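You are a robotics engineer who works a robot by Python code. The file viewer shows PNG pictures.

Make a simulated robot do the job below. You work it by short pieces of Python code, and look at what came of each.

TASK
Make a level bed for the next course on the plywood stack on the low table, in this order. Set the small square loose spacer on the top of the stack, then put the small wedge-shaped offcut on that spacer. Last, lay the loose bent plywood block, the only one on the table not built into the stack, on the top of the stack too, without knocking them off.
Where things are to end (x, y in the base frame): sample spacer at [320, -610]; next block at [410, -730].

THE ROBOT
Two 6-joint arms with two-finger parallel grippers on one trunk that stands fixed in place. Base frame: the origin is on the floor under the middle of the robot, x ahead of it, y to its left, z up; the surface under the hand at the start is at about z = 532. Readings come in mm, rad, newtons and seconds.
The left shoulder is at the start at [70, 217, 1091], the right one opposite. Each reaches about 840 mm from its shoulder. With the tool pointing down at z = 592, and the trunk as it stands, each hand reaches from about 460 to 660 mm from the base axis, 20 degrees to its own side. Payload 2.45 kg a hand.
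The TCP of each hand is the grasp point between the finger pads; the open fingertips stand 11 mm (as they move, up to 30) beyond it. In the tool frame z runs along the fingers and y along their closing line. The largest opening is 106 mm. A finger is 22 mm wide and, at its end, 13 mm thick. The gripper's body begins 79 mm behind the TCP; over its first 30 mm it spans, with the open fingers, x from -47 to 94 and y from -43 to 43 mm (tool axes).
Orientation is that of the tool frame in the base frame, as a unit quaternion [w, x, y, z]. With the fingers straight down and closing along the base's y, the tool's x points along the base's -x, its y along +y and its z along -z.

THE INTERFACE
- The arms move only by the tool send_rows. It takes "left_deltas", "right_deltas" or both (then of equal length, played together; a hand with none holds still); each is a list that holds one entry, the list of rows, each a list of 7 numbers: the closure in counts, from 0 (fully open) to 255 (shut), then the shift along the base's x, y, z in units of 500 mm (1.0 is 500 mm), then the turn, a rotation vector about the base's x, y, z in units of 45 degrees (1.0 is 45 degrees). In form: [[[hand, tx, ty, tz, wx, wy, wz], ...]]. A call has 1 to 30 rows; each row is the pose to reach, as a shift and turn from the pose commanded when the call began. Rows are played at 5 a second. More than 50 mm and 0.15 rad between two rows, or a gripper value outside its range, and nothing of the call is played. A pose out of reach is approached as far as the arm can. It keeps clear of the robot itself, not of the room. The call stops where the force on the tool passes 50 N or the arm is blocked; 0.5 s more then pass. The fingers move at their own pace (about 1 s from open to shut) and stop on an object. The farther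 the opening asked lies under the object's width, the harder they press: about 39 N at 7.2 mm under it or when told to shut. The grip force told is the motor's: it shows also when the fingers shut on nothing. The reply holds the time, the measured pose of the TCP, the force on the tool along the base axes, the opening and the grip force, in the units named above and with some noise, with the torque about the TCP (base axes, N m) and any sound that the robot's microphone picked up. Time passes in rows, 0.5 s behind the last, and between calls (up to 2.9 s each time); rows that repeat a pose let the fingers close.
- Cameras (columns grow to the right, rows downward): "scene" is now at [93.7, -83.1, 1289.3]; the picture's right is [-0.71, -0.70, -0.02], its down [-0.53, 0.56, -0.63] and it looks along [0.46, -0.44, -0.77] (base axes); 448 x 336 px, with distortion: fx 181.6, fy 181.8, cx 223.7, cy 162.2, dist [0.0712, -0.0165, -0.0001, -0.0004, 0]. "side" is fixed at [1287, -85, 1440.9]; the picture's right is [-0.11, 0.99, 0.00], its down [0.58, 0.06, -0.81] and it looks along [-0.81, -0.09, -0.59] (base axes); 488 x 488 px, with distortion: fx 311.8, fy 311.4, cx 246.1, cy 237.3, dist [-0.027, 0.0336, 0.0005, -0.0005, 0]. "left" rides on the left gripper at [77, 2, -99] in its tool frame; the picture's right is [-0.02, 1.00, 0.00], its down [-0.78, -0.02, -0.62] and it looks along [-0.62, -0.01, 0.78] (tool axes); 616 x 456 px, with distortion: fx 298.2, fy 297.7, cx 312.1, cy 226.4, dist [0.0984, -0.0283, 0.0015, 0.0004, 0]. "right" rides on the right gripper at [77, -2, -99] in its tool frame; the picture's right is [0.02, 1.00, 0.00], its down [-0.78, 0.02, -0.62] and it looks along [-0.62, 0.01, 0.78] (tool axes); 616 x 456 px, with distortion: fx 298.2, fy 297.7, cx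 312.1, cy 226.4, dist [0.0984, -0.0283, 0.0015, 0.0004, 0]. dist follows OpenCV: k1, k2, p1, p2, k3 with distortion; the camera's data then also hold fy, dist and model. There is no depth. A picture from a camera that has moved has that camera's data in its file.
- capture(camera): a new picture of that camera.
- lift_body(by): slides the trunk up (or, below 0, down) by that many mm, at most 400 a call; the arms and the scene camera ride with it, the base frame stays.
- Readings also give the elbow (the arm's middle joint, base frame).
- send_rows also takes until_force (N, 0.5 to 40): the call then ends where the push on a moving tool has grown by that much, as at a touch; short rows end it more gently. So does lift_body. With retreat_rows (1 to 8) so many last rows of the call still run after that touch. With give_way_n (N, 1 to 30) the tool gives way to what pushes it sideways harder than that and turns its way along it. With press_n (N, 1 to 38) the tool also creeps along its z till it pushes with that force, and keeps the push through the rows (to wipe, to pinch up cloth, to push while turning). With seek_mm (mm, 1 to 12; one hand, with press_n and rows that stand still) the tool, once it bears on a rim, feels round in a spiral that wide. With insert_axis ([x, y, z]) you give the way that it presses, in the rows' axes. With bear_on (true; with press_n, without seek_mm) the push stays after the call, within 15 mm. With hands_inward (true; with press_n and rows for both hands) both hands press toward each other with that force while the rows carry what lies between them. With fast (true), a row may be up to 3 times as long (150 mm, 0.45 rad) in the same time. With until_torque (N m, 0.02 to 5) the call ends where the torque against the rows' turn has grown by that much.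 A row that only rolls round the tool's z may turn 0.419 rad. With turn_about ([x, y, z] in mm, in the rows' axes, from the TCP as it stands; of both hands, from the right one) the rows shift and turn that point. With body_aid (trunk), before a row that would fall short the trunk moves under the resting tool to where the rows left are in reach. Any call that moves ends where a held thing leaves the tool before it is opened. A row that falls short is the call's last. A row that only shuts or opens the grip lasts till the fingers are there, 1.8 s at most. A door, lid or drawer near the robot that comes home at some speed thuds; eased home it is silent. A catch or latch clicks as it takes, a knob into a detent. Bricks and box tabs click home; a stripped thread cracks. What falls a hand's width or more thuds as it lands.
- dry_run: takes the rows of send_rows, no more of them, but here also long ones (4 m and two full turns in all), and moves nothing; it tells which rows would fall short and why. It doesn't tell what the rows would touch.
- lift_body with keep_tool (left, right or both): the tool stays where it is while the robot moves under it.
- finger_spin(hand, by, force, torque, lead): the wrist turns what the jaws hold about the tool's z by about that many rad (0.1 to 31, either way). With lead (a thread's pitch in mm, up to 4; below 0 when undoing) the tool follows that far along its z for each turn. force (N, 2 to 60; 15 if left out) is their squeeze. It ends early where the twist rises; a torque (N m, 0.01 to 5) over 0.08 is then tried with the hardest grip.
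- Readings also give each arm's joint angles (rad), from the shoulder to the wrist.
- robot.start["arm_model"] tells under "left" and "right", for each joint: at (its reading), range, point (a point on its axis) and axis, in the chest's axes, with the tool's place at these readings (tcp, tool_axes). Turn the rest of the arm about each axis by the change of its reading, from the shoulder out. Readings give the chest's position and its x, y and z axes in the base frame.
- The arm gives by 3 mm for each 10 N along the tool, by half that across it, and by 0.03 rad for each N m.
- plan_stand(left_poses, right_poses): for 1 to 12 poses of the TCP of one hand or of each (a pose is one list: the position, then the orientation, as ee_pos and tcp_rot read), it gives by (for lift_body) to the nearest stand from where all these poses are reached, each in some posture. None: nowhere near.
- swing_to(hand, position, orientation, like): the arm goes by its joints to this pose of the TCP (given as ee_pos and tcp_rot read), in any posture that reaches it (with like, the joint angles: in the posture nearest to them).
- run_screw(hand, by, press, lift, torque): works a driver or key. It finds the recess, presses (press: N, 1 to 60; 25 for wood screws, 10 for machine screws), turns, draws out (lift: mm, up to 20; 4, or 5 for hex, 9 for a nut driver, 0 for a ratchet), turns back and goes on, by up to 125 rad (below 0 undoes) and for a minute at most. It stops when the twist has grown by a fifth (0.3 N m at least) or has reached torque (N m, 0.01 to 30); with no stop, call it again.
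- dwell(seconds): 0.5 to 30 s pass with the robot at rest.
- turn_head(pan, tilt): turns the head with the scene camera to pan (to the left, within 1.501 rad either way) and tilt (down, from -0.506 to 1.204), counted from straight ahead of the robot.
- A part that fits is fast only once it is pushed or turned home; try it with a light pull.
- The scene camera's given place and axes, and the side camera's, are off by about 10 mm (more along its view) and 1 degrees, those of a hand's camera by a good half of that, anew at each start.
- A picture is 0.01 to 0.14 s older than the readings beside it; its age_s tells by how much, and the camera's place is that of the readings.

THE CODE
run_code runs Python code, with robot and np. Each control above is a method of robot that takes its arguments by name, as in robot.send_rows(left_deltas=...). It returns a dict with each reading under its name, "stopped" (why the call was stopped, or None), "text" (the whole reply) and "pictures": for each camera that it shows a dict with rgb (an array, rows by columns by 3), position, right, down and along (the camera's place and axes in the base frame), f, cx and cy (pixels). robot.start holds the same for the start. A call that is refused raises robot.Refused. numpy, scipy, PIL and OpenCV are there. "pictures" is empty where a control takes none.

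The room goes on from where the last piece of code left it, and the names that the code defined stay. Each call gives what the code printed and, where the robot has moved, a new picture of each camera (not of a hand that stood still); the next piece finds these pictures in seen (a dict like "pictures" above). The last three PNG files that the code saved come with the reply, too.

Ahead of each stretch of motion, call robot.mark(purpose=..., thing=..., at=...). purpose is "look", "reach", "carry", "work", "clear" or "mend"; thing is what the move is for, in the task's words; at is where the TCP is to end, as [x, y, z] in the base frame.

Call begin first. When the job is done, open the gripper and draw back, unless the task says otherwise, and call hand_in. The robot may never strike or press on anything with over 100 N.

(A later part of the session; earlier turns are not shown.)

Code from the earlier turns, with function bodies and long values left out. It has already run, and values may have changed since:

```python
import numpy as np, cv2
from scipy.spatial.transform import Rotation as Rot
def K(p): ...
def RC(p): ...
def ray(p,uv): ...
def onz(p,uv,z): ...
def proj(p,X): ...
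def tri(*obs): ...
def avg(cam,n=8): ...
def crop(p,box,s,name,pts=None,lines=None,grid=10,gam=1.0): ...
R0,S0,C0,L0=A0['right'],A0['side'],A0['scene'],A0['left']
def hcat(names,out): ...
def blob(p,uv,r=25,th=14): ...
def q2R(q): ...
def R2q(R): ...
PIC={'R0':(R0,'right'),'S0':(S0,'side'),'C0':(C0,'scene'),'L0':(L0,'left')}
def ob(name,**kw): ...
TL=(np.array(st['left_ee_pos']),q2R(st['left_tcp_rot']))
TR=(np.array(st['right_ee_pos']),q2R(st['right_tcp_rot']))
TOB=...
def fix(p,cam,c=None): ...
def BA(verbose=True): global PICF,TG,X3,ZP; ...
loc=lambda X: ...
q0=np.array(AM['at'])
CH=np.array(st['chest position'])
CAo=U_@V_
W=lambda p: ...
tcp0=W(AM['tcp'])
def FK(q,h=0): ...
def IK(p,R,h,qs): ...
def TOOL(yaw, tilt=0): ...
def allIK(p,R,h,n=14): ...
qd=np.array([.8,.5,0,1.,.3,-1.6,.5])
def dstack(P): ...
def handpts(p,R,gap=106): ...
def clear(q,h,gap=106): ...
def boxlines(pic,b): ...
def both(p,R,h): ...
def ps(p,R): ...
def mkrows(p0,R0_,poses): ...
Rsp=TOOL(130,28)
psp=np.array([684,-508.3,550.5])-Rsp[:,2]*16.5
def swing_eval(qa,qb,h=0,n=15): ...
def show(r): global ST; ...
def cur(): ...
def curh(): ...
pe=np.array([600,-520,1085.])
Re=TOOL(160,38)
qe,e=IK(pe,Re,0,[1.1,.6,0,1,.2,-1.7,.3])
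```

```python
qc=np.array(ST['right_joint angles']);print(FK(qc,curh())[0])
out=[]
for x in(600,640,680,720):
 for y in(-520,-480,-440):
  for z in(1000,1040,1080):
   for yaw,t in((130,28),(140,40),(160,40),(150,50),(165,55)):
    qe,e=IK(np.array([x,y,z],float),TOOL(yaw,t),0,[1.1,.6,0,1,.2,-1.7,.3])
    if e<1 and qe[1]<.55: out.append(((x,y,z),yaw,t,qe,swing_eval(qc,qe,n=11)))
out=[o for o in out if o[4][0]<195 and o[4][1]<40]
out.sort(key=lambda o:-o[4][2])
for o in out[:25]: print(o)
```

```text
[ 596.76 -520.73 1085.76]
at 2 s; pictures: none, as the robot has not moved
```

```python
qe,e=IK(np.array([670,-490,950.]),Rsp,0,[1.1,.6,0,1,.2,-1.7,.3])
for qm in([.6,1.57,0,1.5,1.45,-1.35,.3],[.5,1.5,0,1.6,1.3,-1.3,.4],[.7,1.5,0,1.3,1.3,-1.4,.2]):
    qm=np.array(qm);c=2*qm-(qc+qe)/2
    Q=[(1-s)**2*qc+2*s*(1-s)*c+s*s*qe for s in np.linspace(0,1,25)[1:]]
    poses=[(*FK(q,0)[:2],0) for q in Q]
    print([p[0].round().tolist() for p in poses[::3]],min(min(clear(q,0).values()) for q in Q))
    print(robot.dry_run(right_deltas=[mkrows(*cur(),poses)])['text'])
```

```text
[[578.0, -527.0, 1099.0], [531.0, -545.0, 1131.0], [501.0, -568.0, 1146.0], [493.0, -596.0, 1146.0], [507.0, -624.0, 1130.0], [543.0, -638.0, 1094.0], [594.0, -620.0, 1041.0], [645.0, -558.0, 982.0]] 65
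right hand would fall short: row 9, 10, 11, 12, 13, 14 (row 9: the arm can't take that pose from this posture; short by 6.0 mm and 0.017 rad; another posture of the arm reaches the last pose; with body_aid the robot looks for a place from which the rows are in reach)
[[577.0, -526.0, 1084.0], [535.0, -538.0, 1084.0], [516.0, -554.0, 1087.0], [517.0, -576.0, 1089.0], [534.0, -601.0, 1084.0], [564.0, -618.0, 1063.0], [605.0, -608.0, 1023.0], [648.0, -553.0, 976.0]] 59
right hand would fall short: row 8, 9, 10, 11, 12, 13, 14 (row 8: the arm can't take that pose from this posture; short by 5.0 mm and 0.017 rad; another posture of the arm reaches the last pose; with body_aid the robot looks for a place from which the rows are in reach)
[[577.0, -543.0, 1115.0], [520.0, -602.0, 1169.0], [479.0, -652.0, 1179.0], [468.0, -687.0, 1157.0], [489.0, -700.0, 1116.0], [535.0, -685.0, 1067.0], [592.0, -637.0, 1018.0], [645.0, -558.0, 974.0]] 62
right hand would fall short: row 10, 11, 12, 13 (row 10: the arm can't take that pose from this posture; short by 15.0 mm and 0.035 rad; another posture of the arm reaches the last pose; with body_aid the robot looks for a place from which the rows are in reach)
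at 2 s; pictures: scene, side
```

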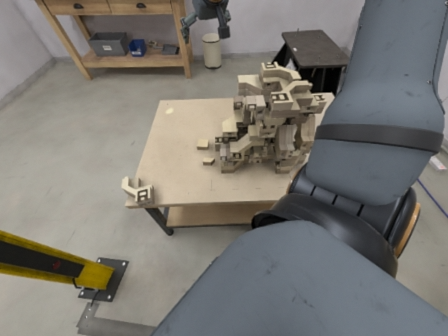

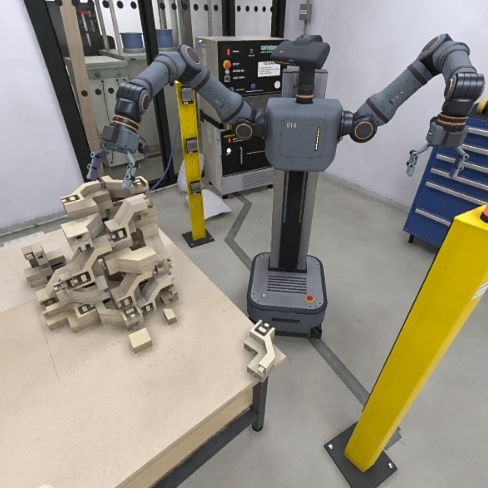

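```python
pe=np.array([672,-492,985.])
qe,e=IK(pe,Rsp,0,[1.1,.6,0,1,.2,-1.7,.3])
qm=np.array([.53,1.5,0,1.6,1.3,-1.27,.4]);c=2*qm-(qc+qe)/2
Q=[(1-s)**2*qc+2*s*(1-s)*c+s*s*qe for s in np.linspace(0,1,25)[1:]]
poses=[(*FK(q,0)[:2],min(64,4*(i+1))) for i,q in enumerate(Q)]
print([p[0].round().tolist() for p in poses[::3]],[min(clear(q,0).values()) for q in Q])
CMD=(np.array([600,-520,1085.]),Re)
rows=mkrows(*CMD,poses)
t=robot.dry_run(right_deltas=[rows])['text'];print(t)
if '20,' not in t and '24 (' not in t:
    show(robot.send_rows(right_deltas=[rows])); CMD=poses[-1][:2]
```

```text
[[578.0, -525.0, 1085.0], [538.0, -535.0, 1088.0], [520.0, -550.0, 1096.0], [522.0, -573.0, 1104.0], [538.0, -602.0, 1105.0], [567.0, -624.0, 1087.0], [608.0, -615.0, 1050.0], [652.0, -557.0, 1006.0]] [154, 149, 146, 145, 145, 146, 144, 142, 140, 138, 135, 132, 128, 120, 104, 90, 79, 70, 65, 70, 84, 93, 110, 134]
right hand would fall short: row 8, 9, 10, 11, 12, 13, 14, 23, 24 (row 8: the arm can't take that pose from this posture; short by 8.0 mm and 0.035 rad; another posture of the arm reaches the last pose; with body_aid the robot looks for a place from which the rows are in reach)
at 2 s; pictures: scene, side
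```

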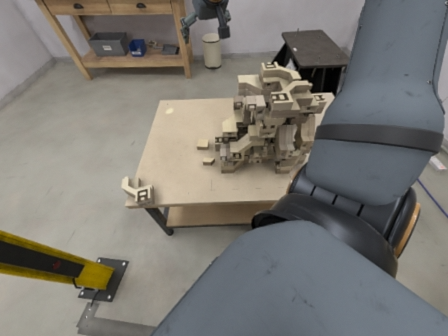

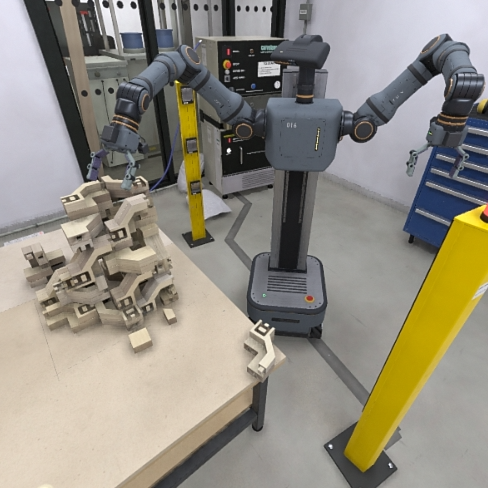

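```python
for k in(3,5,6,7,9):
    for pe,yaw,t in(((650,-480,990),135,30),((630,-490,1000),135,30),((640,-490,980),140,32),((620,-480,980),135,28)):
        qe,e=IK(np.array(pe,float),TOOL(yaw,t),0,[1.1,.6,0,1,.2,-1.7,.3])
        print(k,poses[k][0].round(),Q[k][:2],pe,qe,swing_eval(Q[k],qe))
```

```text
3 [ 538. -535. 1088.] [-0.02  2.16] (650, -480, 990) [ 1.09  0.37  0.    1.16 -0.09 -1.82  0.44] (175, 39, 1)
3 [ 538. -535. 1088.] [-0.02  2.16] (630, -490, 1000) [ 1.06  0.42  0.    1.25 -0.04 -1.88  0.43] (161, 36, 11)
3 [ 538. -535. 1088.] [-0.02  2.16] (640, -490, 980) [ 1.    0.44  0.    1.28  0.02 -1.8   0.39] (156, 27, 14)
3 [ 538. -535. 1088.] [-0.02  2.16] (620, -480, 980) [ 1.    0.43  0.    1.31 -0.   -1.91  0.46] (156, 29, 11)
5 [ 524. -544. 1093.] [0.12 2.  ] (650, -480, 990) [ 1.09  0.37  0.    1.16 -0.09 -1.82  0.44] (149, 27, 27)
5 [ 524. -544. 1093.] [0.12 2.  ] (630, -490, 1000) [ 1.06  0.42  0.    1.25 -0.04 -1.88  0.43] (136, 25, 32)
5 [ 524. -544. 1093.] [0.12 2.  ] (640, -490, 980) [ 1.    0.44  0.    1.28  0.02 -1.8   0.39] (130, 16, 32)
5 [ 524. -544. 1093.] [0.12 2.  ] (620, -480, 980) [ 1.    0.43  0.    1.31 -0.   -1.91  0.46] (130, 19, 20)
6 [ 520. -550. 1096.] [0.19 1.92] (650, -480, 990) [ 1.09  0.37  0.    1.16 -0.09 -1.82  0.44] (137, 22, 35)
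6 [ 520. -550. 1096.] [0.19 1.92] (630, -490, 1000) [ 1.06  0.42  0.    1.25 -0.04 -1.88  0.43] (124, 20, 40)
6 [ 520. -550. 1096.] [0.19 1.92] (640, -490, 980) [ 1.    0.44  0.    1.28  0.02 -1.8   0.39] (118, 12, 35)
6 [ 520. -550. 1096.] [0.19 1.92] (620, -480, 980) [ 1.    0.43  0.    1.31 -0.   -1.91  0.46] (119, 14, 25)
7 [ 519. -556. 1099.] [0.26 1.84] (650, -480, 990) [ 1.09  0.37  0.    1.16 -0.09 -1.82  0.44] (125, 17, 39)
7 [ 519. -556. 1099.] [0.26 1.84] (630, -490, 1000) [ 1.06  0.42  0.    1.25 -0.04 -1.88  0.43] (113, 16, 44)
7 [ 519. -556. 1099.] [0.26 1.84] (640, -490, 980) [ 1.    0.44  0.    1.28  0.02 -1.8   0.39] (107, 9, 40)
7 [ 519. -556. 1099.] [0.26 1.84] (620, -480, 980) [ 1.    0.43  0.    1.31 -0.   -1.91  0.46] (108, 11, 31)
9 [ 522. -573. 1104.] [0.4  1.67] (650, -480, 990) [ 1.09  0.37  0.    1.16 -0.09 -1.82  0.44] (102, 10, 51)
9 [ 522. -573. 1104.] [0.4  1.67] (630, -490, 1000) [ 1.06  0.42  0.    1.25 -0.04 -1.88  0.43] (91, 9, 55)
9 [ 522. -573. 1104.] [0.4  1.67] (640, -490, 980) [ 1.    0.44  0.    1.28  0.02 -1.8   0.39] (86, 3, 51)
9 [ 522. -573. 1104.] [0.4  1.67] (620, -480, 980) [ 1.    0.43  0.    1.31 -0.   -1.91  0.46] (87, 5, 44)
at 2 s; pictures: none, as the robot has not moved
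```

```python
qi=np.array([.36,1.92,0,1.48,1.75,-1.15,.33])
pe=np.array([640,-490,1025.]);Re=TOOL(135,32)
qe,e=IK(pe,Re,0,[1.1,.6,0,1,.2,-1.7,.3]);ev=swing_eval(qi,qe);print(FK(qi)[0],qe,ev)
from scipy.spatial.transform import Slerp
def line(p0,Ra,p1,Rb,n,g0,g1=None,ease=True):
    g1=g0 if g1 is None else g1
    sl=Slerp([0,1],Rot.from_matrix([Ra,Rb]));o=[]
    for s in np.linspace(0,1,n+1)[1:]:
        if ease: s=.5*s+.5*(3*s*s-2*s**3)
        s=min(s,1);o.append((np.array(p0)+(np.array(p1)-p0)*s,sl(s).as_matrix(),g0+(g1-g0)*s))
    return o
def dry(poses): return robot.dry_run(right_deltas=[mkrows(*CMD,poses)])['text']
def play(poses,**kw):
    global CMD
    r=robot.send_rows(right_deltas=[mkrows(*CMD,poses)],**kw);show(r)
    CMD=(np.array(poses[-1][0],float),poses[-1][1]) if not r['stopped'] else cur()
    return r
poses=line(*CMD,*FK(qi)[:2],5,0,64)
t=dry(poses);print(t)
if 'short' not in t and ev[2]>55 and ev[1]<25:
    play(poses)
    print(swing_eval(np.array(ST['right_joint angles']),qe,curh()))
    try:
        show(robot.swing_to(hand='right',position=list(pe),orientation=R2q(Re),like=list(qe)));CMD=(pe,Re)
    except robot.Refused as ex: print('refused',ex)
```

```text
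[ 490.87 -613.7  1176.95] [ 1.13  0.4   0.    1.2  -0.1  -1.86  0.41] (135, 24, 46)
every row is in reach
at 2 s; pictures: scene, side
```

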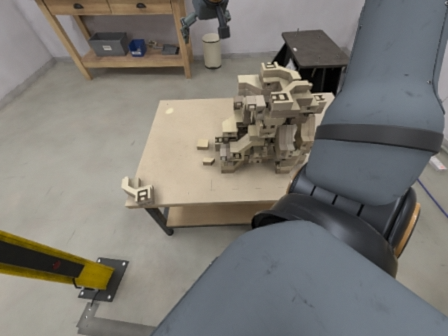

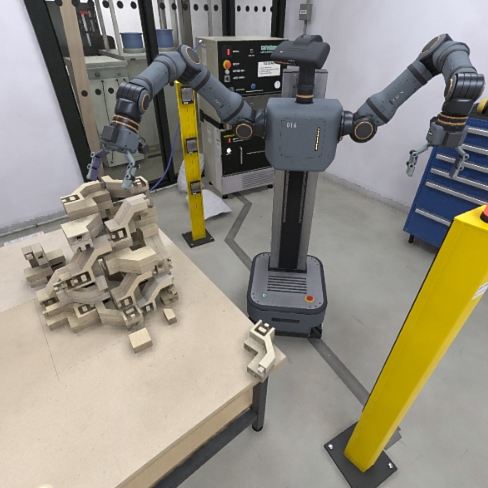

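```python
ends=[]
for pe,yaw,t in(((630,-490,1025),135,32),((640,-485,1020),140,34),((645,-470,1020),145,35),((630,-500,1010),132,31),((655,-460,1025),150,36)):
    qe,e=IK(np.array(pe,float),TOOL(yaw,t),0,[1.1,.6,0,1,.2,-1.7,.3]);ends.append((pe,yaw,t,qe));print(ends[-1])
for pi_,yaw,t in(((535,-560,1120),150,36),((530,-575,1120),150,36),((520,-560,1110),150,36),((540,-580,1130),155,38),((540,-560,1140),155,38),((530,-560,1120),160,38)):
    qi,e=IK(np.array(pi_,float),TOOL(yaw,t),0,qc)
    print(pi_,yaw,qi,round(e),[swing_eval(qi,x[3]) for x in ends])
```

```text
((630, -490, 1025), 135, 32, array([ 1.1 ,  0.41,  0.  ,  1.26, -0.08, -1.89,  0.41]))
((640, -485, 1020), 140, 34, array([ 1.07,  0.42,  0.  ,  1.29, -0.03, -1.84,  0.36]))
((645, -470, 1020), 145, 35, array([ 1.05,  0.41,  0.  ,  1.33,  0.01, -1.83,  0.31]))
((630, -500, 1010), 132, 31, array([ 1.09,  0.42,  0.  ,  1.22, -0.08, -1.87,  0.45]))
((655, -460, 1025), 150, 36, array([ 1.06,  0.4 ,  0.  ,  1.32,  0.04, -1.8 ,  0.25]))
(535, -560, 1120) 150 [-0.1   2.33  0.    1.49  1.99 -0.99  0.57] 0 [(189, 53, 6), (184, 50, 4), (177, 51, 9), (197, 47, 0), (173, 55, 16)]
(530, -575, 1120) 150 [-0.09  2.29  0.    1.47  1.97 -1.01  0.53] 0 [(181, 57, 1), (177, 54, 0), (171, 55, 9), (189, 50, 0), (167, 58, 10)]
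(520, -560, 1110) 150 [-0.02  2.24  0.    1.57  1.88 -1.03  0.62] 0 [(164, 42, 17), (159, 39, 17), (152, 40, 25), (173, 37, 10), (149, 43, 26)]
(540, -580, 1130) 155 [-0.1   2.29  0.    1.42  2.03 -0.96  0.4 ] 0 [(191, 62, 0), (186, 59, 0), (181, 60, 4), (198, 55, 0), (178, 63, 5)]
(540, -560, 1140) 155 [-0.08  2.33  0.    1.46  2.06 -0.96  0.43] 0 [(201, 53, 6), (195, 50, 5), (189, 51, 11), (207, 47, 0), (186, 54, 17)]
(530, -560, 1120) 160 [-0.    2.21  0.    1.52  1.96 -0.98  0.38] 0 [(169, 45, 15), (164, 42, 21), (158, 43, 22), (176, 40, 6), (155, 46, 27)]
at 2 s; pictures: none, as the robot has not moved
```

```python
qi=Q[8]+np.array([.03,0,0,0,0,0,0]);print(FK(qi)[0],[swing_eval(qi,x[3]) for x in ends])
poses=line(*CMD,*FK(qi)[:2],6,0,64)
print(dry(poses))
play(poses)
qn=np.array(ST['right_joint angles'])
evs=[swing_eval(qn,x[3],curh()) for x in ends];print(evs)
i=int(np.argmax([e[2] for e in evs]));pe,yaw,t,qe=ends[i];pe=np.array(pe,float);Re=TOOL(yaw,t)
if evs[i][2]>35:
    try:
        show(robot.swing_to(hand='right',position=list(pe),orientation=R2q(Re),like=list(qe)));CMD=(pe,Re)
    except robot.Refused as ex: print('refused',ex)
```

```text
[ 518.75 -564.66 1115.66] [(103, 15, 59), (98, 13, 57), (94, 12, 57), (107, 11, 56), (93, 14, 57)]
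right hand would fall short: row 6 (row 6: the arm can't take that pose from this posture; short by 12.0 mm and 0.017 rad; the last pose is in reach with the trunk moved by -50.0 mm; with body_aid the robot looks for a place from which the rows are in reach)
stopped None t 4.2 pos [525.8, -559.8, 1111.8] rot [0.395, 0.147, 0.907, -0.009] F [-0.6, -0.2, -0.4] M [0.01, 0.01, -0.01] gap 79.2 0.0 q [0.307, 1.798, 0.0, 1.651, 1.595, -1.086, 0.417] h -0.8
["right hand out of reach, approached as far as the arm can: row 6 (row 6: the arm can't take that pose from this posture; short by 12.0 mm and 0.017 rad)", "right joints allow a turn about the tool's z of: [2.618, -3.316]"]
[(108, 18, 57), (103, 15, 56), (98, 15, 55), (113, 14, 55), (97, 16, 55)]
stopped None t 6.9 pos [627.0, -491.1, 1026.8] rot [0.257, 0.367, 0.888, -0.105] F [-1.1, -0.6, -0.8] M [0.01, 0.02, 0.01] gap 79.2 0.0 q [1.086, 0.426, 0.0, 1.292, -0.059, -1.902, 0.412] h -0.7
at 7 s; pictures: scene, right, side
```

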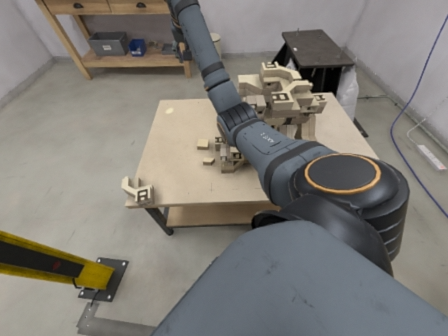

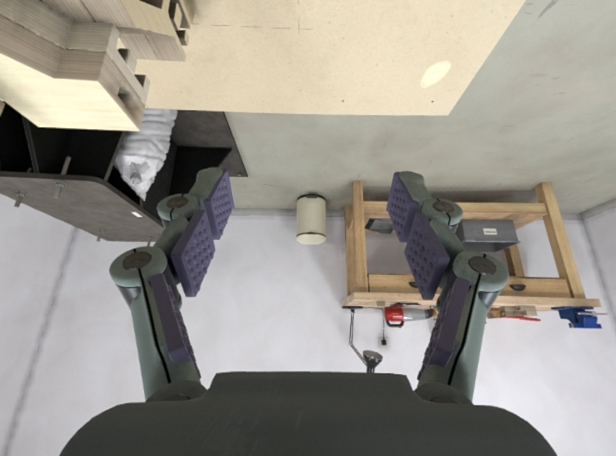

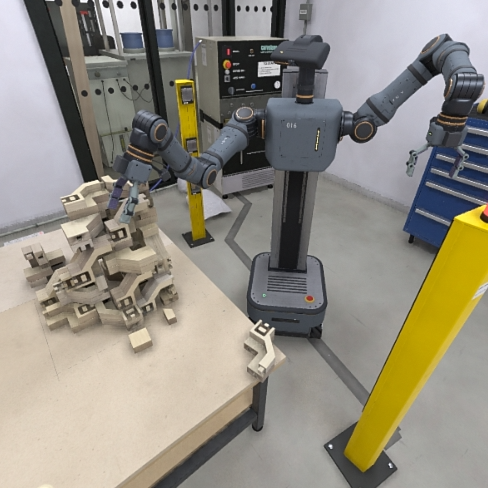

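```python
def tooly(p,pose,uv,y):
    t,R=pose;o=R.T@(p['position']-t);d=R.T@ray(p,uv);return o+d*(y-o[1])/d[1]
pf=fix(seen['right'],'right')
for uv,y in(((137,261),-53.1),((482,265),53.1),((175,203),-52.3),((443,206),52.3)): print(tooly(pf,cur(),uv,y))
CMD=cur()
hov=psp-Rsp[:,2]*65; p1=hov+CAo[2]*180
poses=line(*CMD,p1,Rsp,8,64)
def sim(poses,h=None,gap=80):
    h=curh() if h is None else h
    q=np.array(ST['right_joint angles']);o=[]
    for p,R,g in poses:
        q,e=IK(p,R,h,q);o.append((round(e),min(clear(q,h,gap).values())))
    print('sim',o,q);return q
q=sim(poses);print(clear(q,-180,80));t=dry(poses);print(t)
if 'short' not in t:
    play(poses); show(robot.lift_body(by=-180)); CMD=cur()
```

```text
[ 14.   -53.1  -39.01]
[  9.65  53.1  -34.56]
[ 14.87 -52.3   -9.84]
[ 9.7  52.3  -1.47]
sim [(0, 104), (0, 99), (0, 93), (0, 87), (0, 83), (0, 80), (0, 66), (0, 62)] [ 0.83  0.35  0.    1.03 -0.07 -1.5   0.64]
{'hand': 24, 'wrist': 73, 'fore': 49, 'up': 118}
every row is in reach
stopped None t 9.7 pos [660.5, -481.0, 799.0] rot [0.218, 0.409, 0.88, -0.103] F [-0.3, 0.4, 0.0] M [0.0, -0.01, 0.0] gap 79.2 0.1 q [0.827, 0.351, 0.0, 1.014, -0.073, -1.485, 0.641] h -0.7
["right joints allow a turn about the tool's z of: [2.269, -3.491]"]
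stopped None t 12.5 pos [661.4, -481.6, 621.5] rot [0.219, 0.41, 0.88, -0.103] F [0.2, -0.5, -0.2] M [0.02, 0.0, 0.02] gap 79.2 0.1 q [0.826, 0.358, 0.0, 1.018, -0.066, -1.484, 0.637] h -180.2
at 13 s; pictures: scene, right, left, side
```

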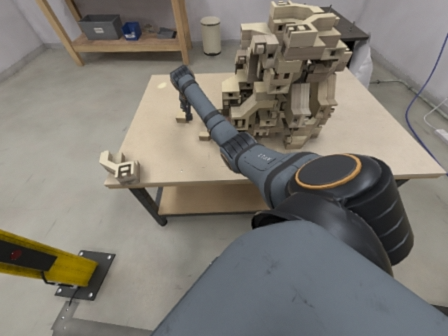

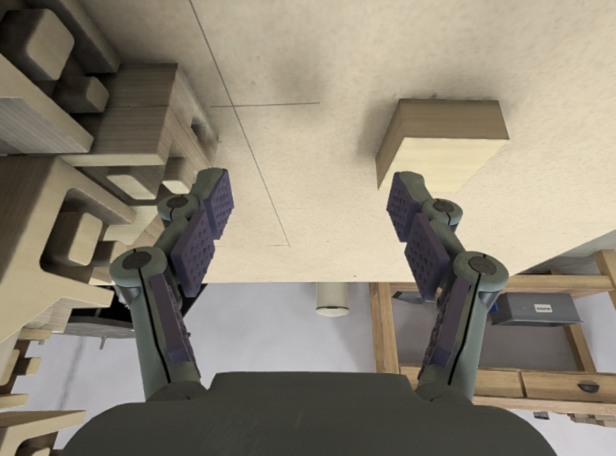

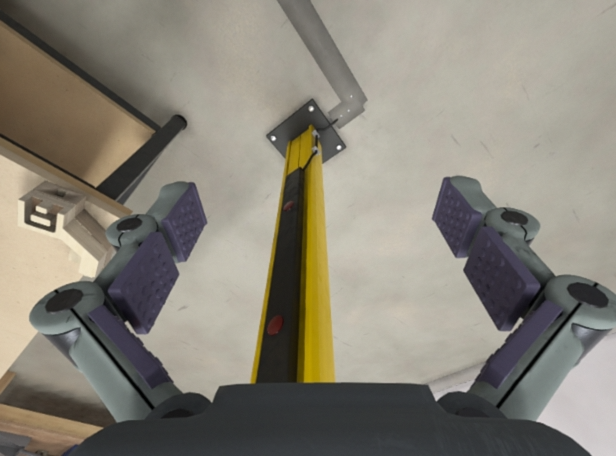

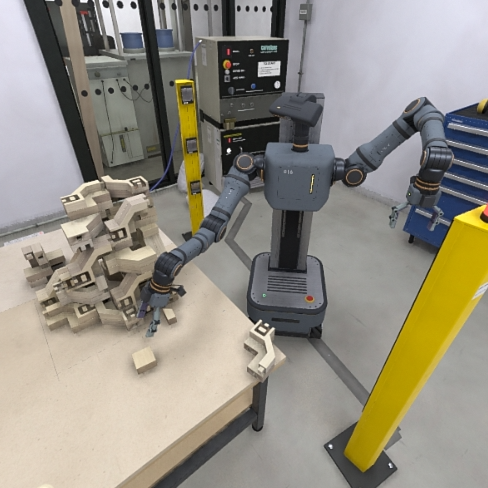

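```python
A1={c:avg(c,6) for c in('scene','side','right','left')}
R1,S1,C1,L1=A1['right'],A1['side'],A1['scene'],A1['left'];T1=cur()
crop(R1,(350,80,530,220),7,'a.png')
crop(S1,(115,280,195,385),12,'b.png')
crop(R1,(90,40,330,300),5,'c.png')
```

```text
at 13 s; pictures: a.png, b.png, c.png
```

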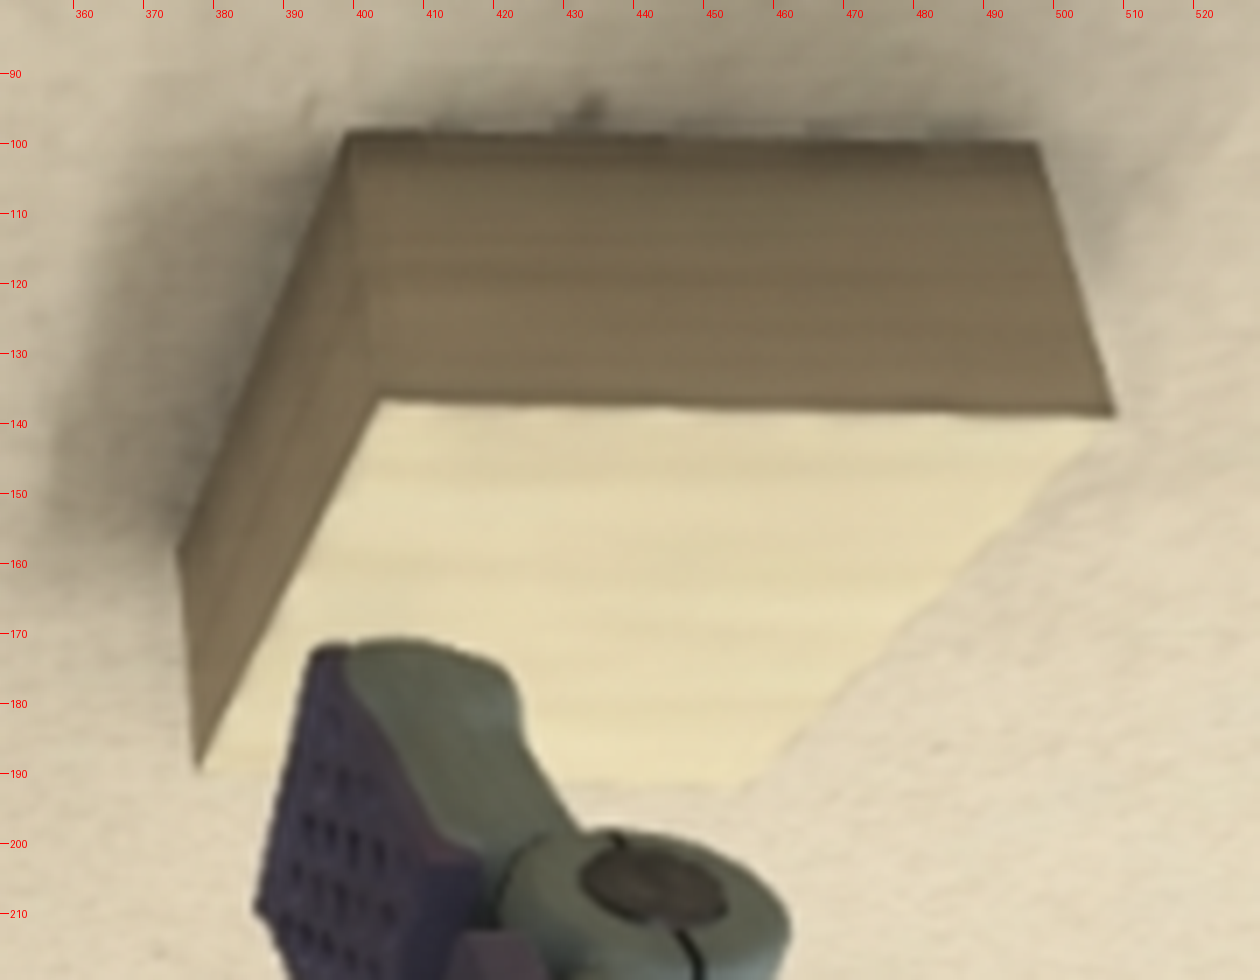

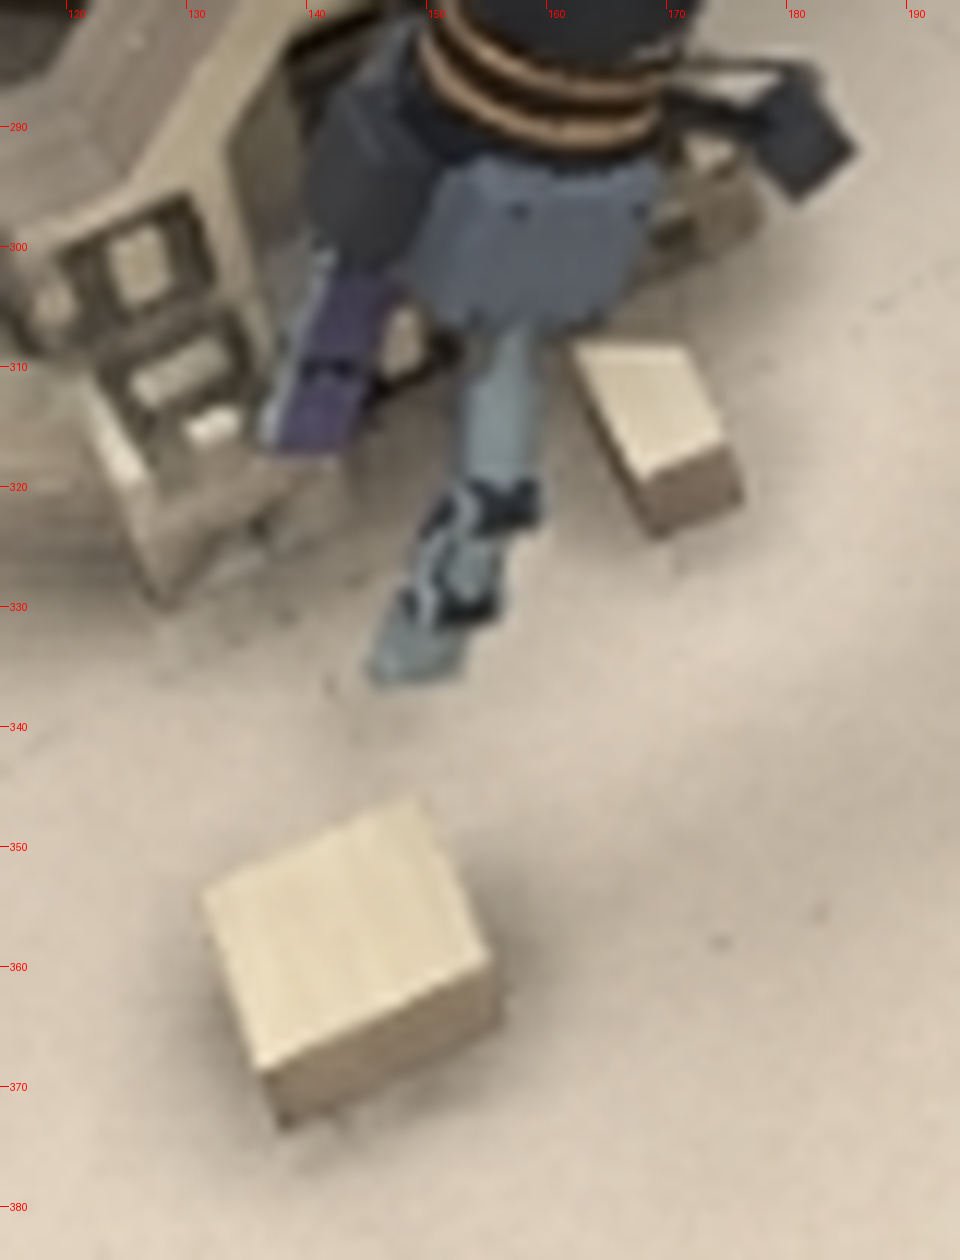

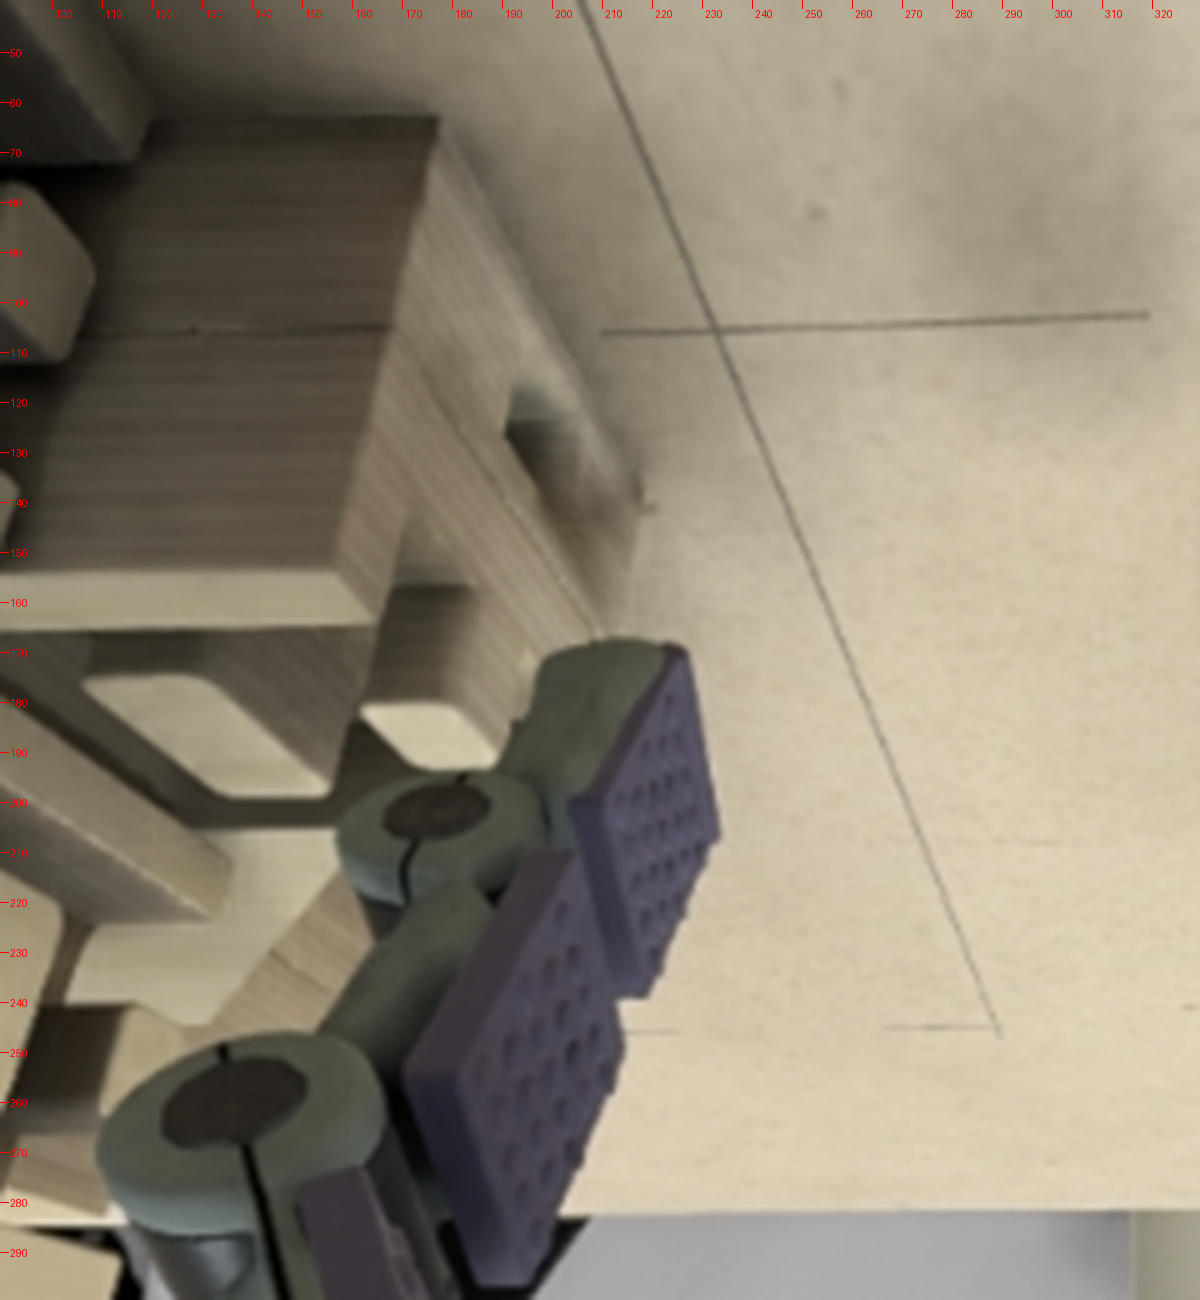

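```python
PIC['R1']=(R1,'right');PIC['S1']=(S1,'side')
ob('SP_2n',R1=(403.7,136.8),S1=(149.1,345.9));ob('SP_2r',R1=(509,139),S1=(155.7,359.5));ob('SP_2l',R1=(377.7,189.8),S1=(131.2,353.9));ob('SP_2f',R1=(455.5,192),S1=(136,368.8))
ob('T_sp2r',R1=(498,100),S1=(156.6,364.7))
BA(('SP_2','T_','W_','A_t'))
pf=PICF['R1']
for uv,y in(((136,260.2),-53.1),((482,264.7),53.1),((177,201.8),-52.3),((443,206),52.3),((227,170),-39.7),((233.5,207),-39.7),((393.7,173),39.7),((385.7,210),39.7)): print(tooly(pf,T1,uv,y))
cs=np.array([X3['SP_2'+k] for k in'nrfl']);spc=cs.mean(0);e=cs[1]-cs[0]+cs[2]-cs[3];e2=cs[3]-cs[0]+cs[2]-cs[1]
print(spc,np.linalg.norm(e)/2,np.degrees(np.arctan2(e[1],e[0])),np.linalg.norm(e2)/2,np.degrees(np.arctan2(e2[1],e2[0])))
for t in(28,32,36,40,45):
    R=TOOL(130,t);p=np.r_[spc[:2],550.5]-R[:,2]*16.5
    for h in(-250,-300,-350):
        q,e=IK(p,R,h,qd);print(t,h,q,round(e),clear(q,h,80))
```

```text
cost 27.428289244066423 399 {'right': array([-2.57,  0.69, -6.17, -0.23,  0.08,  0.16]), 'side': array([-4.02,  1.95, 12.39,  0.07, -0.05, -0.8 ]), 'scene': array([ 4.44,  8.03, -7.25, -0.74,  0.37,  1.07]), 'left': array([-1.81,  3.52, -2.98, -0.07, -0.27, -0.07])} {'F': np.float64(16.961849162214143), 'N': np.float64(590.0477249092985), 'SP': np.float64(559.7235709292642), 'T': np.float64(530.7809527938654), 'W': np.float64(559.7562530825583), 'top': np.float64(949.0769769897456)} [[ 11.52  66.53 -50.93]
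 [ 11.49  65.71 -18.79]
 [ 10.75  52.98  10.43]]
A_t1 [ 325.32 -590.78  949.09] {'R0': [-0.0, 0.1], 'S0': [0.2, -0.1], 'C0': [0.1, 0.2]}
A_t2 [ 342.79 -573.48  949.07] {'R0': [0.1, -0.1], 'S0': [-0.4, -0.1], 'C0': [-0.3, -0.1]}
T_c1 [673.84 -23.18 530.61] {'R0': [0.1, -0.1], 'S0': [0.1, -0.3], 'C0': [-0.1, -0.3], 'L0': [-0.1, 0.2]}
T_c2 [1259.39 -607.57  530.8 ] {'R0': [-0.1, 0.0], 'C0': [-0.1, 0.3]}
T_dot [1181.03 -614.97  530.79] {'R0': [-0.0, -0.0], 'C0': [-0.1, 0.0]}
W_tip [ 555.06 -474.54  559.74] {'R0': [0.2, 0.1], 'S0': [-0.5, -0.2], 'C0': [-0.0, 0.4]}
W_ob [ 551.22 -440.22  559.72] {'R0': [-0.0, 0.1], 'S0': [0.0, -0.1], 'C0': [0.1, 0.1]}
W_r [ 584.   -415.66  559.77] {'R0': [-0.3, -0.0], 'S0': [0.4, 0.0], 'C0': [-0.0, -0.1]}
W_f [ 601.41 -437.11  559.79] {'R0': [-0.2, -0.2], 'S0': [-0.1, -0.0], 'C0': [-0.6, 0.1]}
SP_2n [ 711.83 -462.54  559.48] {'R1': [0.0, 0.1], 'S1': [0.2, -0.3]}
SP_2r [ 757.65 -425.47  559.84] {'R1': [0.0, -0.1], 'S1': [-0.3, 0.1]}
SP_2l [ 748.41 -508.43  559.84] {'R1': [0.0, -0.1], 'S1': [-0.2, -0.0]}
SP_2f [ 794.83 -472.3   559.72] {'R1': [-0.0, 0.0], 'S1': [0.1, 0.0]}
T_sp2r [ 757.72 -425.4   530.86] {'R1': [-0.0, 0.0], 'S1': [0.3, 0.2]}
[ 16.07 -53.1  -41.04]
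[ 10.   53.1 -35. ]
[ 15.83 -52.3  -10.31]
[10.05 52.3  -1.69]
[ 15.55 -39.7   15.89]
[ -4.39 -39.7   15.73]
[ 7.48 39.7  31.01]
[-15.21  39.7   30.62]
[ 753.18 -467.18  559.72] 58.87734876226402 38.43764335802175 59.2433391822284 -51.50041118317887
28 -250 [ 1.32  0.24  0.    0.19 -0.27 -1.08  0.71] 18 {'hand': 79, 'wrist': 118, 'fore': 83, 'up': 123}
28 -300 [ 1.4   0.24  0.    0.19 -0.28 -1.17  0.68] 14 {'hand': 80, 'wrist': 120, 'fore': 75, 'up': 114}
28 -350 [ 1.48  0.24  0.    0.19 -0.29 -1.24  0.65] 13 {'hand': 81, 'wrist': 120, 'fore': 68, 'up': 105}
32 -250 [ 1.31  0.23  0.    0.19 -0.33 -1.05  0.75] 10 {'hand': 82, 'wrist': 121, 'fore': 85, 'up': 126}
32 -300 [ 1.39  0.23  0.    0.19 -0.33 -1.14  0.72] 6 {'hand': 84, 'wrist': 122, 'fore': 78, 'up': 116}
32 -350 [ 1.47  0.23  0.    0.19 -0.34 -1.21  0.69] 5 {'hand': 84, 'wrist': 123, 'fore': 72, 'up': 107}
36 -250 [ 1.29  0.21  0.    0.19 -0.4  -1.01  0.8 ] 4 {'hand': 85, 'wrist': 123, 'fore': 88, 'up': 129}
36 -300 [ 1.3   0.22  0.    0.33 -0.37 -1.16  0.74] 0 {'hand': 86, 'wrist': 125, 'fore': 76, 'up': 112}
36 -350 [ 1.34  0.22  0.    0.42 -0.36 -1.27  0.68] 0 {'hand': 86, 'wrist': 125, 'fore': 61, 'up': 105}
40 -250 [ 1.17  0.2   0.    0.4  -0.42 -1.06  0.81] 0 {'hand': 87, 'wrist': 124, 'fore': 81, 'up': 122}
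40 -300 [ 1.16  0.21  0.    0.56 -0.39 -1.21  0.74] 0 {'hand': 87, 'wrist': 124, 'fore': 63, 'up': 113}
40 -350 [ 1.22  0.21  0.    0.62 -0.38 -1.3   0.69] 0 {'hand': 87, 'wrist': 124, 'fore': 53, 'up': 106}
45 -250 [ 1.04  0.19  0.    0.59 -0.48 -1.07  0.84] 0 {'hand': 87, 'wrist': 123, 'fore': 69, 'up': 125}
45 -300 [ 1.06  0.2   0.    0.71 -0.44 -1.19  0.76] 0 {'hand': 87, 'wrist': 123, 'fore': 58, 'up': 119}
45 -350 [ 1.12  0.2   0.    0.76 -0.43 -1.29  0.7 ] 0 {'hand': 87, 'wrist': 123, 'fore': 53, 'up': 113}
at 13 s; pictures: none, as the robot has not moved
```

```python
for i in range(4):
    r=robot.capture(camera='right');p=r['pictures']['right']
    print(r.get('right_ee_pos'),r.get('right_tcp_rot'),p['position'],p['along'],r['text'][:200])
for p,(t,R) in((R0,TR),(R1,T1),(L0,TL)):
    print(R.T@(p['position']-t),np.round(RC(p)@R,4).tolist())
print(FK(np.array(ST['right_joint angles']),curh())[0],ST['chest position'])
```

```text
None None [ 586.8 -394.3  673.1] [ 0.6  -0.69 -0.4 ] taken
None None [ 586.8 -394.3  673.1] [ 0.6  -0.69 -0.4 ] taken
None None [ 586.8 -394.3  673.1] [ 0.6  -0.69 -0.4 ] taken
None None [ 586.8 -394.3  673.1] [ 0.6  -0.69 -0.4 ] taken
[  76.      1.36 -100.65] [[0.0229, 0.9997, -0.0005], [-0.7834, 0.0176, -0.6213], [-0.6211, 0.0147, 0.7836]]
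[ 77.17  -1.09 -99.46] [[0.0241, 0.9997, -0.0013], [-0.7835, 0.0182, -0.6213], [-0.621, 0.0159, 0.7837]]
[ 76.38   1.76 -97.94] [[-0.0246, 0.9997, -0.0], [-0.783, -0.0193, -0.6217], [-0.6216, -0.0151, 0.7832]]
[ 659.89 -481.91  621.03] [-9.6, -16.0, 913.6]
at 13 s; pictures: none, as the robot has not moved
```

```python
MC=np.array([[0.0235,0.9997,-0.0009],[-0.7835,0.0179,-0.6213],[-0.621,0.0150,0.7837]]);U_,_,V_=np.linalg.svd(MC);MC=U_@V_
def toolfrom(p):
    U,_,V=np.linalg.svd(RC(p));R=(U@V).T@MC;return np.array(p['position'])-R@[77,-1.8,-99.2],R
def true(): return toolfrom(robot.capture(camera='right')['pictures']['right'])
TR2=toolfrom(R0);TL2=(L0['position']-TL[1]@[77,1.8,-99.2],TL[1]);T1=toolfrom(R1);print(TR2[0],T1[0],hov)
TOB=[(k,TR2 if T is TR else TL2,*rest) for k,T,*rest in TOB]
BA(('SP_2','T_','W_','A_t','N_'))
pf=PICF['R1']
for uv,y in(((136,260.2),-53.1),((482,264.7),53.1),((177,201.8),-52.3),((443,206),52.3),((227,170),-39.7),((233.5,207),-39.7),((393.7,173),39.7),((385.7,210),39.7)): print(tooly(pf,T1,uv,y))
cs=np.array([X3['SP_2'+k] for k in'nrfl']);spc=cs.mean(0);print(spc)
```

```text
[ 337.9  -496.1  1216.16] [ 661.84 -480.87  621.65] [ 659.41 -478.99  622.46]
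cost 28.464017063973966 399 {'right': array([ 0.67,  1.86, -5.61, -0.26, -0.06,  0.09]), 'side': array([ 0.24,  0.94, 14.06, -0.01, -0.23, -0.7 ]), 'scene': array([ 1.75,  9.17, -6.41, -0.61,  0.42,  1.05]), 'left': array([-1.65,  2.6 , -0.59, -0.17, -0.35, -0.16])} {'F': np.float64(19.107424460954846), 'N': np.float64(591.1687413465296), 'SP': np.float64(561.5819084883739), 'T': np.float64(532.2904157848328), 'W': np.float64(561.3472089189509), 'top': np.float64(950.0628219677802)} [[ 11.43  66.38 -49.94]
 [ 11.34  65.58 -17.84]
 [ 10.72  52.81  11.05]]
A_t1 [ 326.65 -588.27  950.05] {'R0': [-0.1, 0.1], 'S0': [0.2, -0.1], 'C0': [0.1, 0.1]}
A_t2 [ 344.1  -570.99  950.03] {'R0': [0.1, -0.1], 'S0': [-0.3, -0.1], 'C0': [-0.3, -0.1]}
N_sock [ 635.62 -147.97  591.19] {'R0': [-0.5, 0.3], 'S0': [-0.0, -0.2], 'C0': [-0.5, 1.1], 'L0': [-0.0, -0.1]}
N_pr1 [ 584.52 -116.48  591.16] {'R0': [0.1, 0.1], 'S0': [-0.0, 0.2], 'C0': [-0.2, -0.3], 'L0': [-0.0, -0.2]}
N_pr2 [615.65 -66.06 591.1 ] {'R0': [0.2, -0.1], 'S0': [-0.2, 0.1], 'C0': [-0.1, -0.3], 'L0': [-0.0, 0.0]}
N_t1 [ 625.11 -107.    591.17] {'R0': [0.0, 0.1], 'S0': [0.1, 0.0], 'C0': [0.1, -0.1], 'L0': [0.0, -0.1]}
N_t2 [604.39 -94.17 591.11] {'R0': [0.1, 0.1], 'S0': [0.0, -0.0], 'C0': [0.1, -0.2], 'L0': [-0.0, -0.0]}
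N_bi2 [666.91 -96.95 591.36] {'R0': [-0.1, -0.2], 'S0': [-0.1, 0.2], 'C0': [0.1, 0.1], 'L0': [0.2, -0.1]}
N_bi [708.98 -84.93 591.11] {'S0': [-0.0, -0.2], 'C0': [0.2, 0.2], 'L0': [0.1, 0.2]}
N_bo [720.58 -60.04 591.3 ] {'S0': [-0.1, 0.1], 'C0': [0.2, 0.2], 'L0': [0.1, -0.0]}
N_bo2 [641.43 -81.32 591.03] {'S0': [0.0, -0.3], 'C0': [-0.1, 0.1], 'L0': [-0.1, 0.2]}
T_c1 [674.69 -23.06 532.07] {'R0': [0.1, -0.1], 'S0': [0.1, -0.3], 'C0': [-0.1, -0.4], 'L0': [-0.1, 0.2]}
T_c2 [1260.62 -606.72  532.31] {'R0': [-0.1, 0.1], 'C0': [-0.1, 0.3]}
T_dot [1182.27 -614.07  532.3 ] {'R0': [-0.1, -0.0], 'C0': [-0.1, 0.1]}
W_tip [ 556.31 -473.29  561.33] {'R0': [0.2, 0.1], 'S0': [-0.4, -0.2], 'C0': [-0.0, 0.4]}
W_ob [ 552.48 -439.04  561.31] {'R0': [-0.0, 0.1], 'S0': [0.1, -0.1], 'C0': [0.1, 0.1]}
W_r [ 585.18 -414.52  561.36] {'R0': [-0.3, 0.0], 'S0': [0.4, 0.0], 'C0': [-0.1, -0.1]}
W_f [ 602.57 -435.94  561.38] {'R0': [-0.2, -0.2], 'S0': [-0.1, -0.0], 'C0': [-0.6, 0.1]}
SP_2n [ 713.23 -460.89  561.39] {'R1': [0.0, 0.1], 'S1': [0.3, -0.2]}
SP_2r [ 758.51 -424.25  561.71] {'R1': [0.0, -0.1], 'S1': [-0.3, 0.1]}
SP_2l [ 749.5  -506.5   561.69] {'R1': [-0.0, -0.1], 'S1': [-0.1, 0.1]}
SP_2f [ 795.42 -470.73  561.54] {'R1': [-0.0, 0.0], 'S1': [0.1, 0.0]}
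T_sp2r [ 759.16 -424.35  532.5 ] {'R1': [-0.1, -0.1], 'S1': [0.2, 0.4]}
[ 11.91 -53.1  -38.42]
[ 11.29  53.1  -37.55]
[ 11.74 -52.3   -6.45]
[11.22 52.3  -5.39]
[ 10.61 -39.7   22.43]
[-10.38 -39.7   22.16]
[ 9.37 39.7  24.91]
[-12.33  39.7   24.6 ]
[ 754.16 -465.59  561.58]
at 13 s; pictures: none, as the robot has not moved
```

```python
Rsp=TOOL(128.6,40);bdir=np.array([np.cos(np.radians(-51.4)),np.sin(np.radians(-51.4)),0])
psp=np.r_[spc[:2],566]-bdir*10.5
hov=psp-bdir*22+[0,0,42]
robot.mark(purpose='reach',thing='small square loose spacer',at=[float(round(x)) for x in psp])
CMD=true()
poses=line(*CMD,hov,Rsp,5,64,55)
q=sim(poses);t=dry(poses);print(t)
q,e=IK(hov,Rsp,-280,q);print(q,e,clear(q,-280,84));q,e=IK(psp,Rsp,-280,q);print(q,e,clear(q,-280,84))
if 'short' not in t:
    play(poses);print(true()[0]-hov)
    show(robot.lift_body(by=-100,keep_tool='right'));print(true()[0]-hov)
```

```text
sim [(0, 34), (0, 51), (0, 70), (0, 85), (0, 96)] [ 1.04  0.17  0.    0.57 -0.44 -1.13  0.86]
every row is in reach
[ 1.09  0.18  0.    0.77 -0.4  -1.36  0.73] 8.038873388460929e-13 {'hand': 94, 'wrist': 147, 'fore': 83, 'up': 122}
[ 1.19  0.2   0.    0.46 -0.43 -1.15  0.8 ] 0.0020910815281688375 {'hand': 87, 'wrist': 129, 'fore': 76, 'up': 117}
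stopped None t 14.1 pos [732.0, -439.0, 607.7] rot [0.307, 0.408, 0.847, -0.146] F [-0.2, -0.3, -0.3] M [0.01, 0.01, -0.01] gap 82.3 0.0 q [1.011, 0.176, 0.0, 0.611, -0.422, -1.141, 0.846] h -180.1
["right joints allow a turn about the tool's z of: [2.094, -3.84]"]
[-1.64  0.66 -0.46]
stopped None t 16.4 pos [731.5, -440.1, 606.2] rot [0.307, 0.409, 0.847, -0.145] F [0.0, 0.2, 0.1] M [0.03, 0.0, -0.02] gap 82.3 0.2 q [1.073, 0.19, 0.0, 0.803, -0.384, -1.367, 0.726] h -280.4
[ 0.22 -0.68 -0.64]
at 16 s; pictures: scene, right, left, side
```

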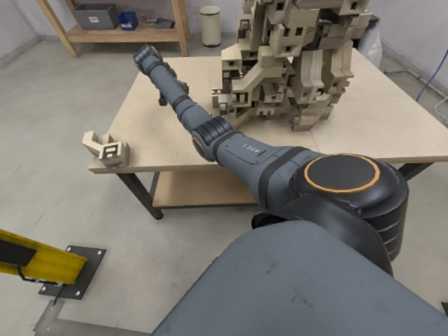

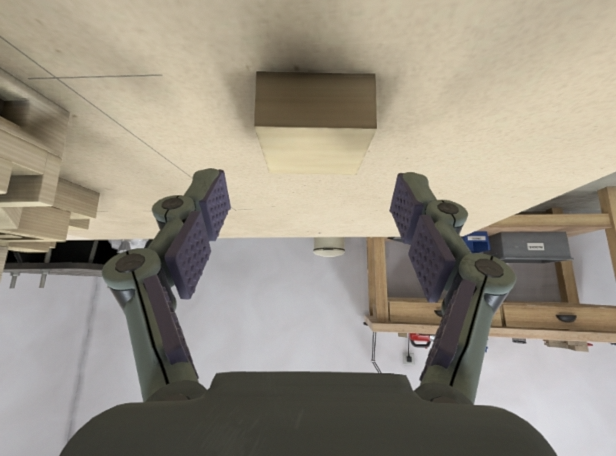

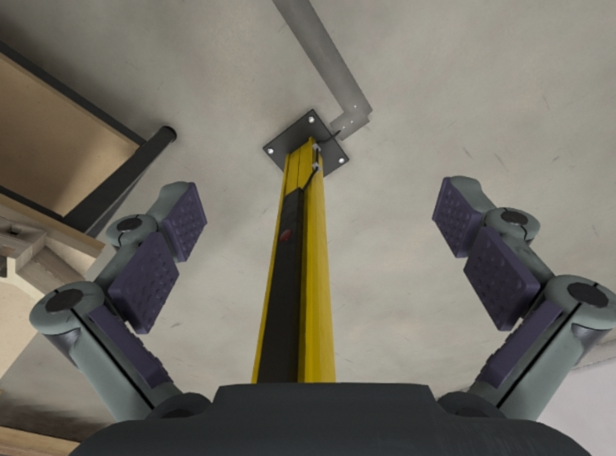

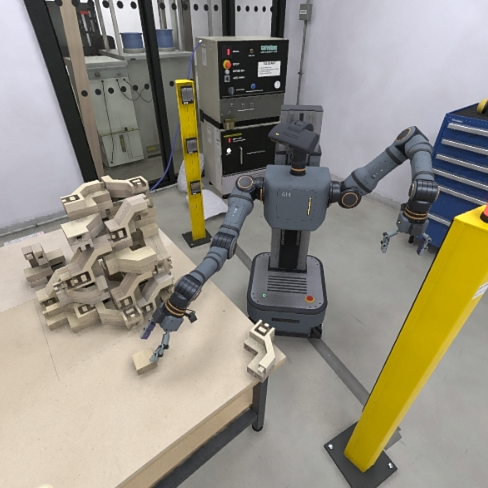

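```python
def prism(pic,top,dz):
    top=np.array(top);a=proj(pic,top);b=proj(pic,top-[0,0,dz]);n=len(a)
    return [list(a)+[a[0]],list(b)+[b[0]]]+[[a[i],b[i]] for i in range(n)]
pf=fix(seen['right'],'right')
crop(pf,(230,50,400,200),6,'a.png',lines=prism(pf,cs,29.3))
print([onz(pf,uv,561.6) for uv in((254.5,126),(377,128.5))],cs)
CMD=true();print(dry(line(*CMD,psp,Rsp,5,55)))
```

```text
[array([ 715.42, -460.98,  561.6 ]), array([ 761.75, -424.88,  561.6 ])] [[ 713.23 -460.89  561.39]
 [ 758.51 -424.25  561.71]
 [ 795.42 -470.73  561.54]
 [ 749.5  -506.5   561.69]]
every row is in reach
at 16 s; pictures: scene, side, a.png
```

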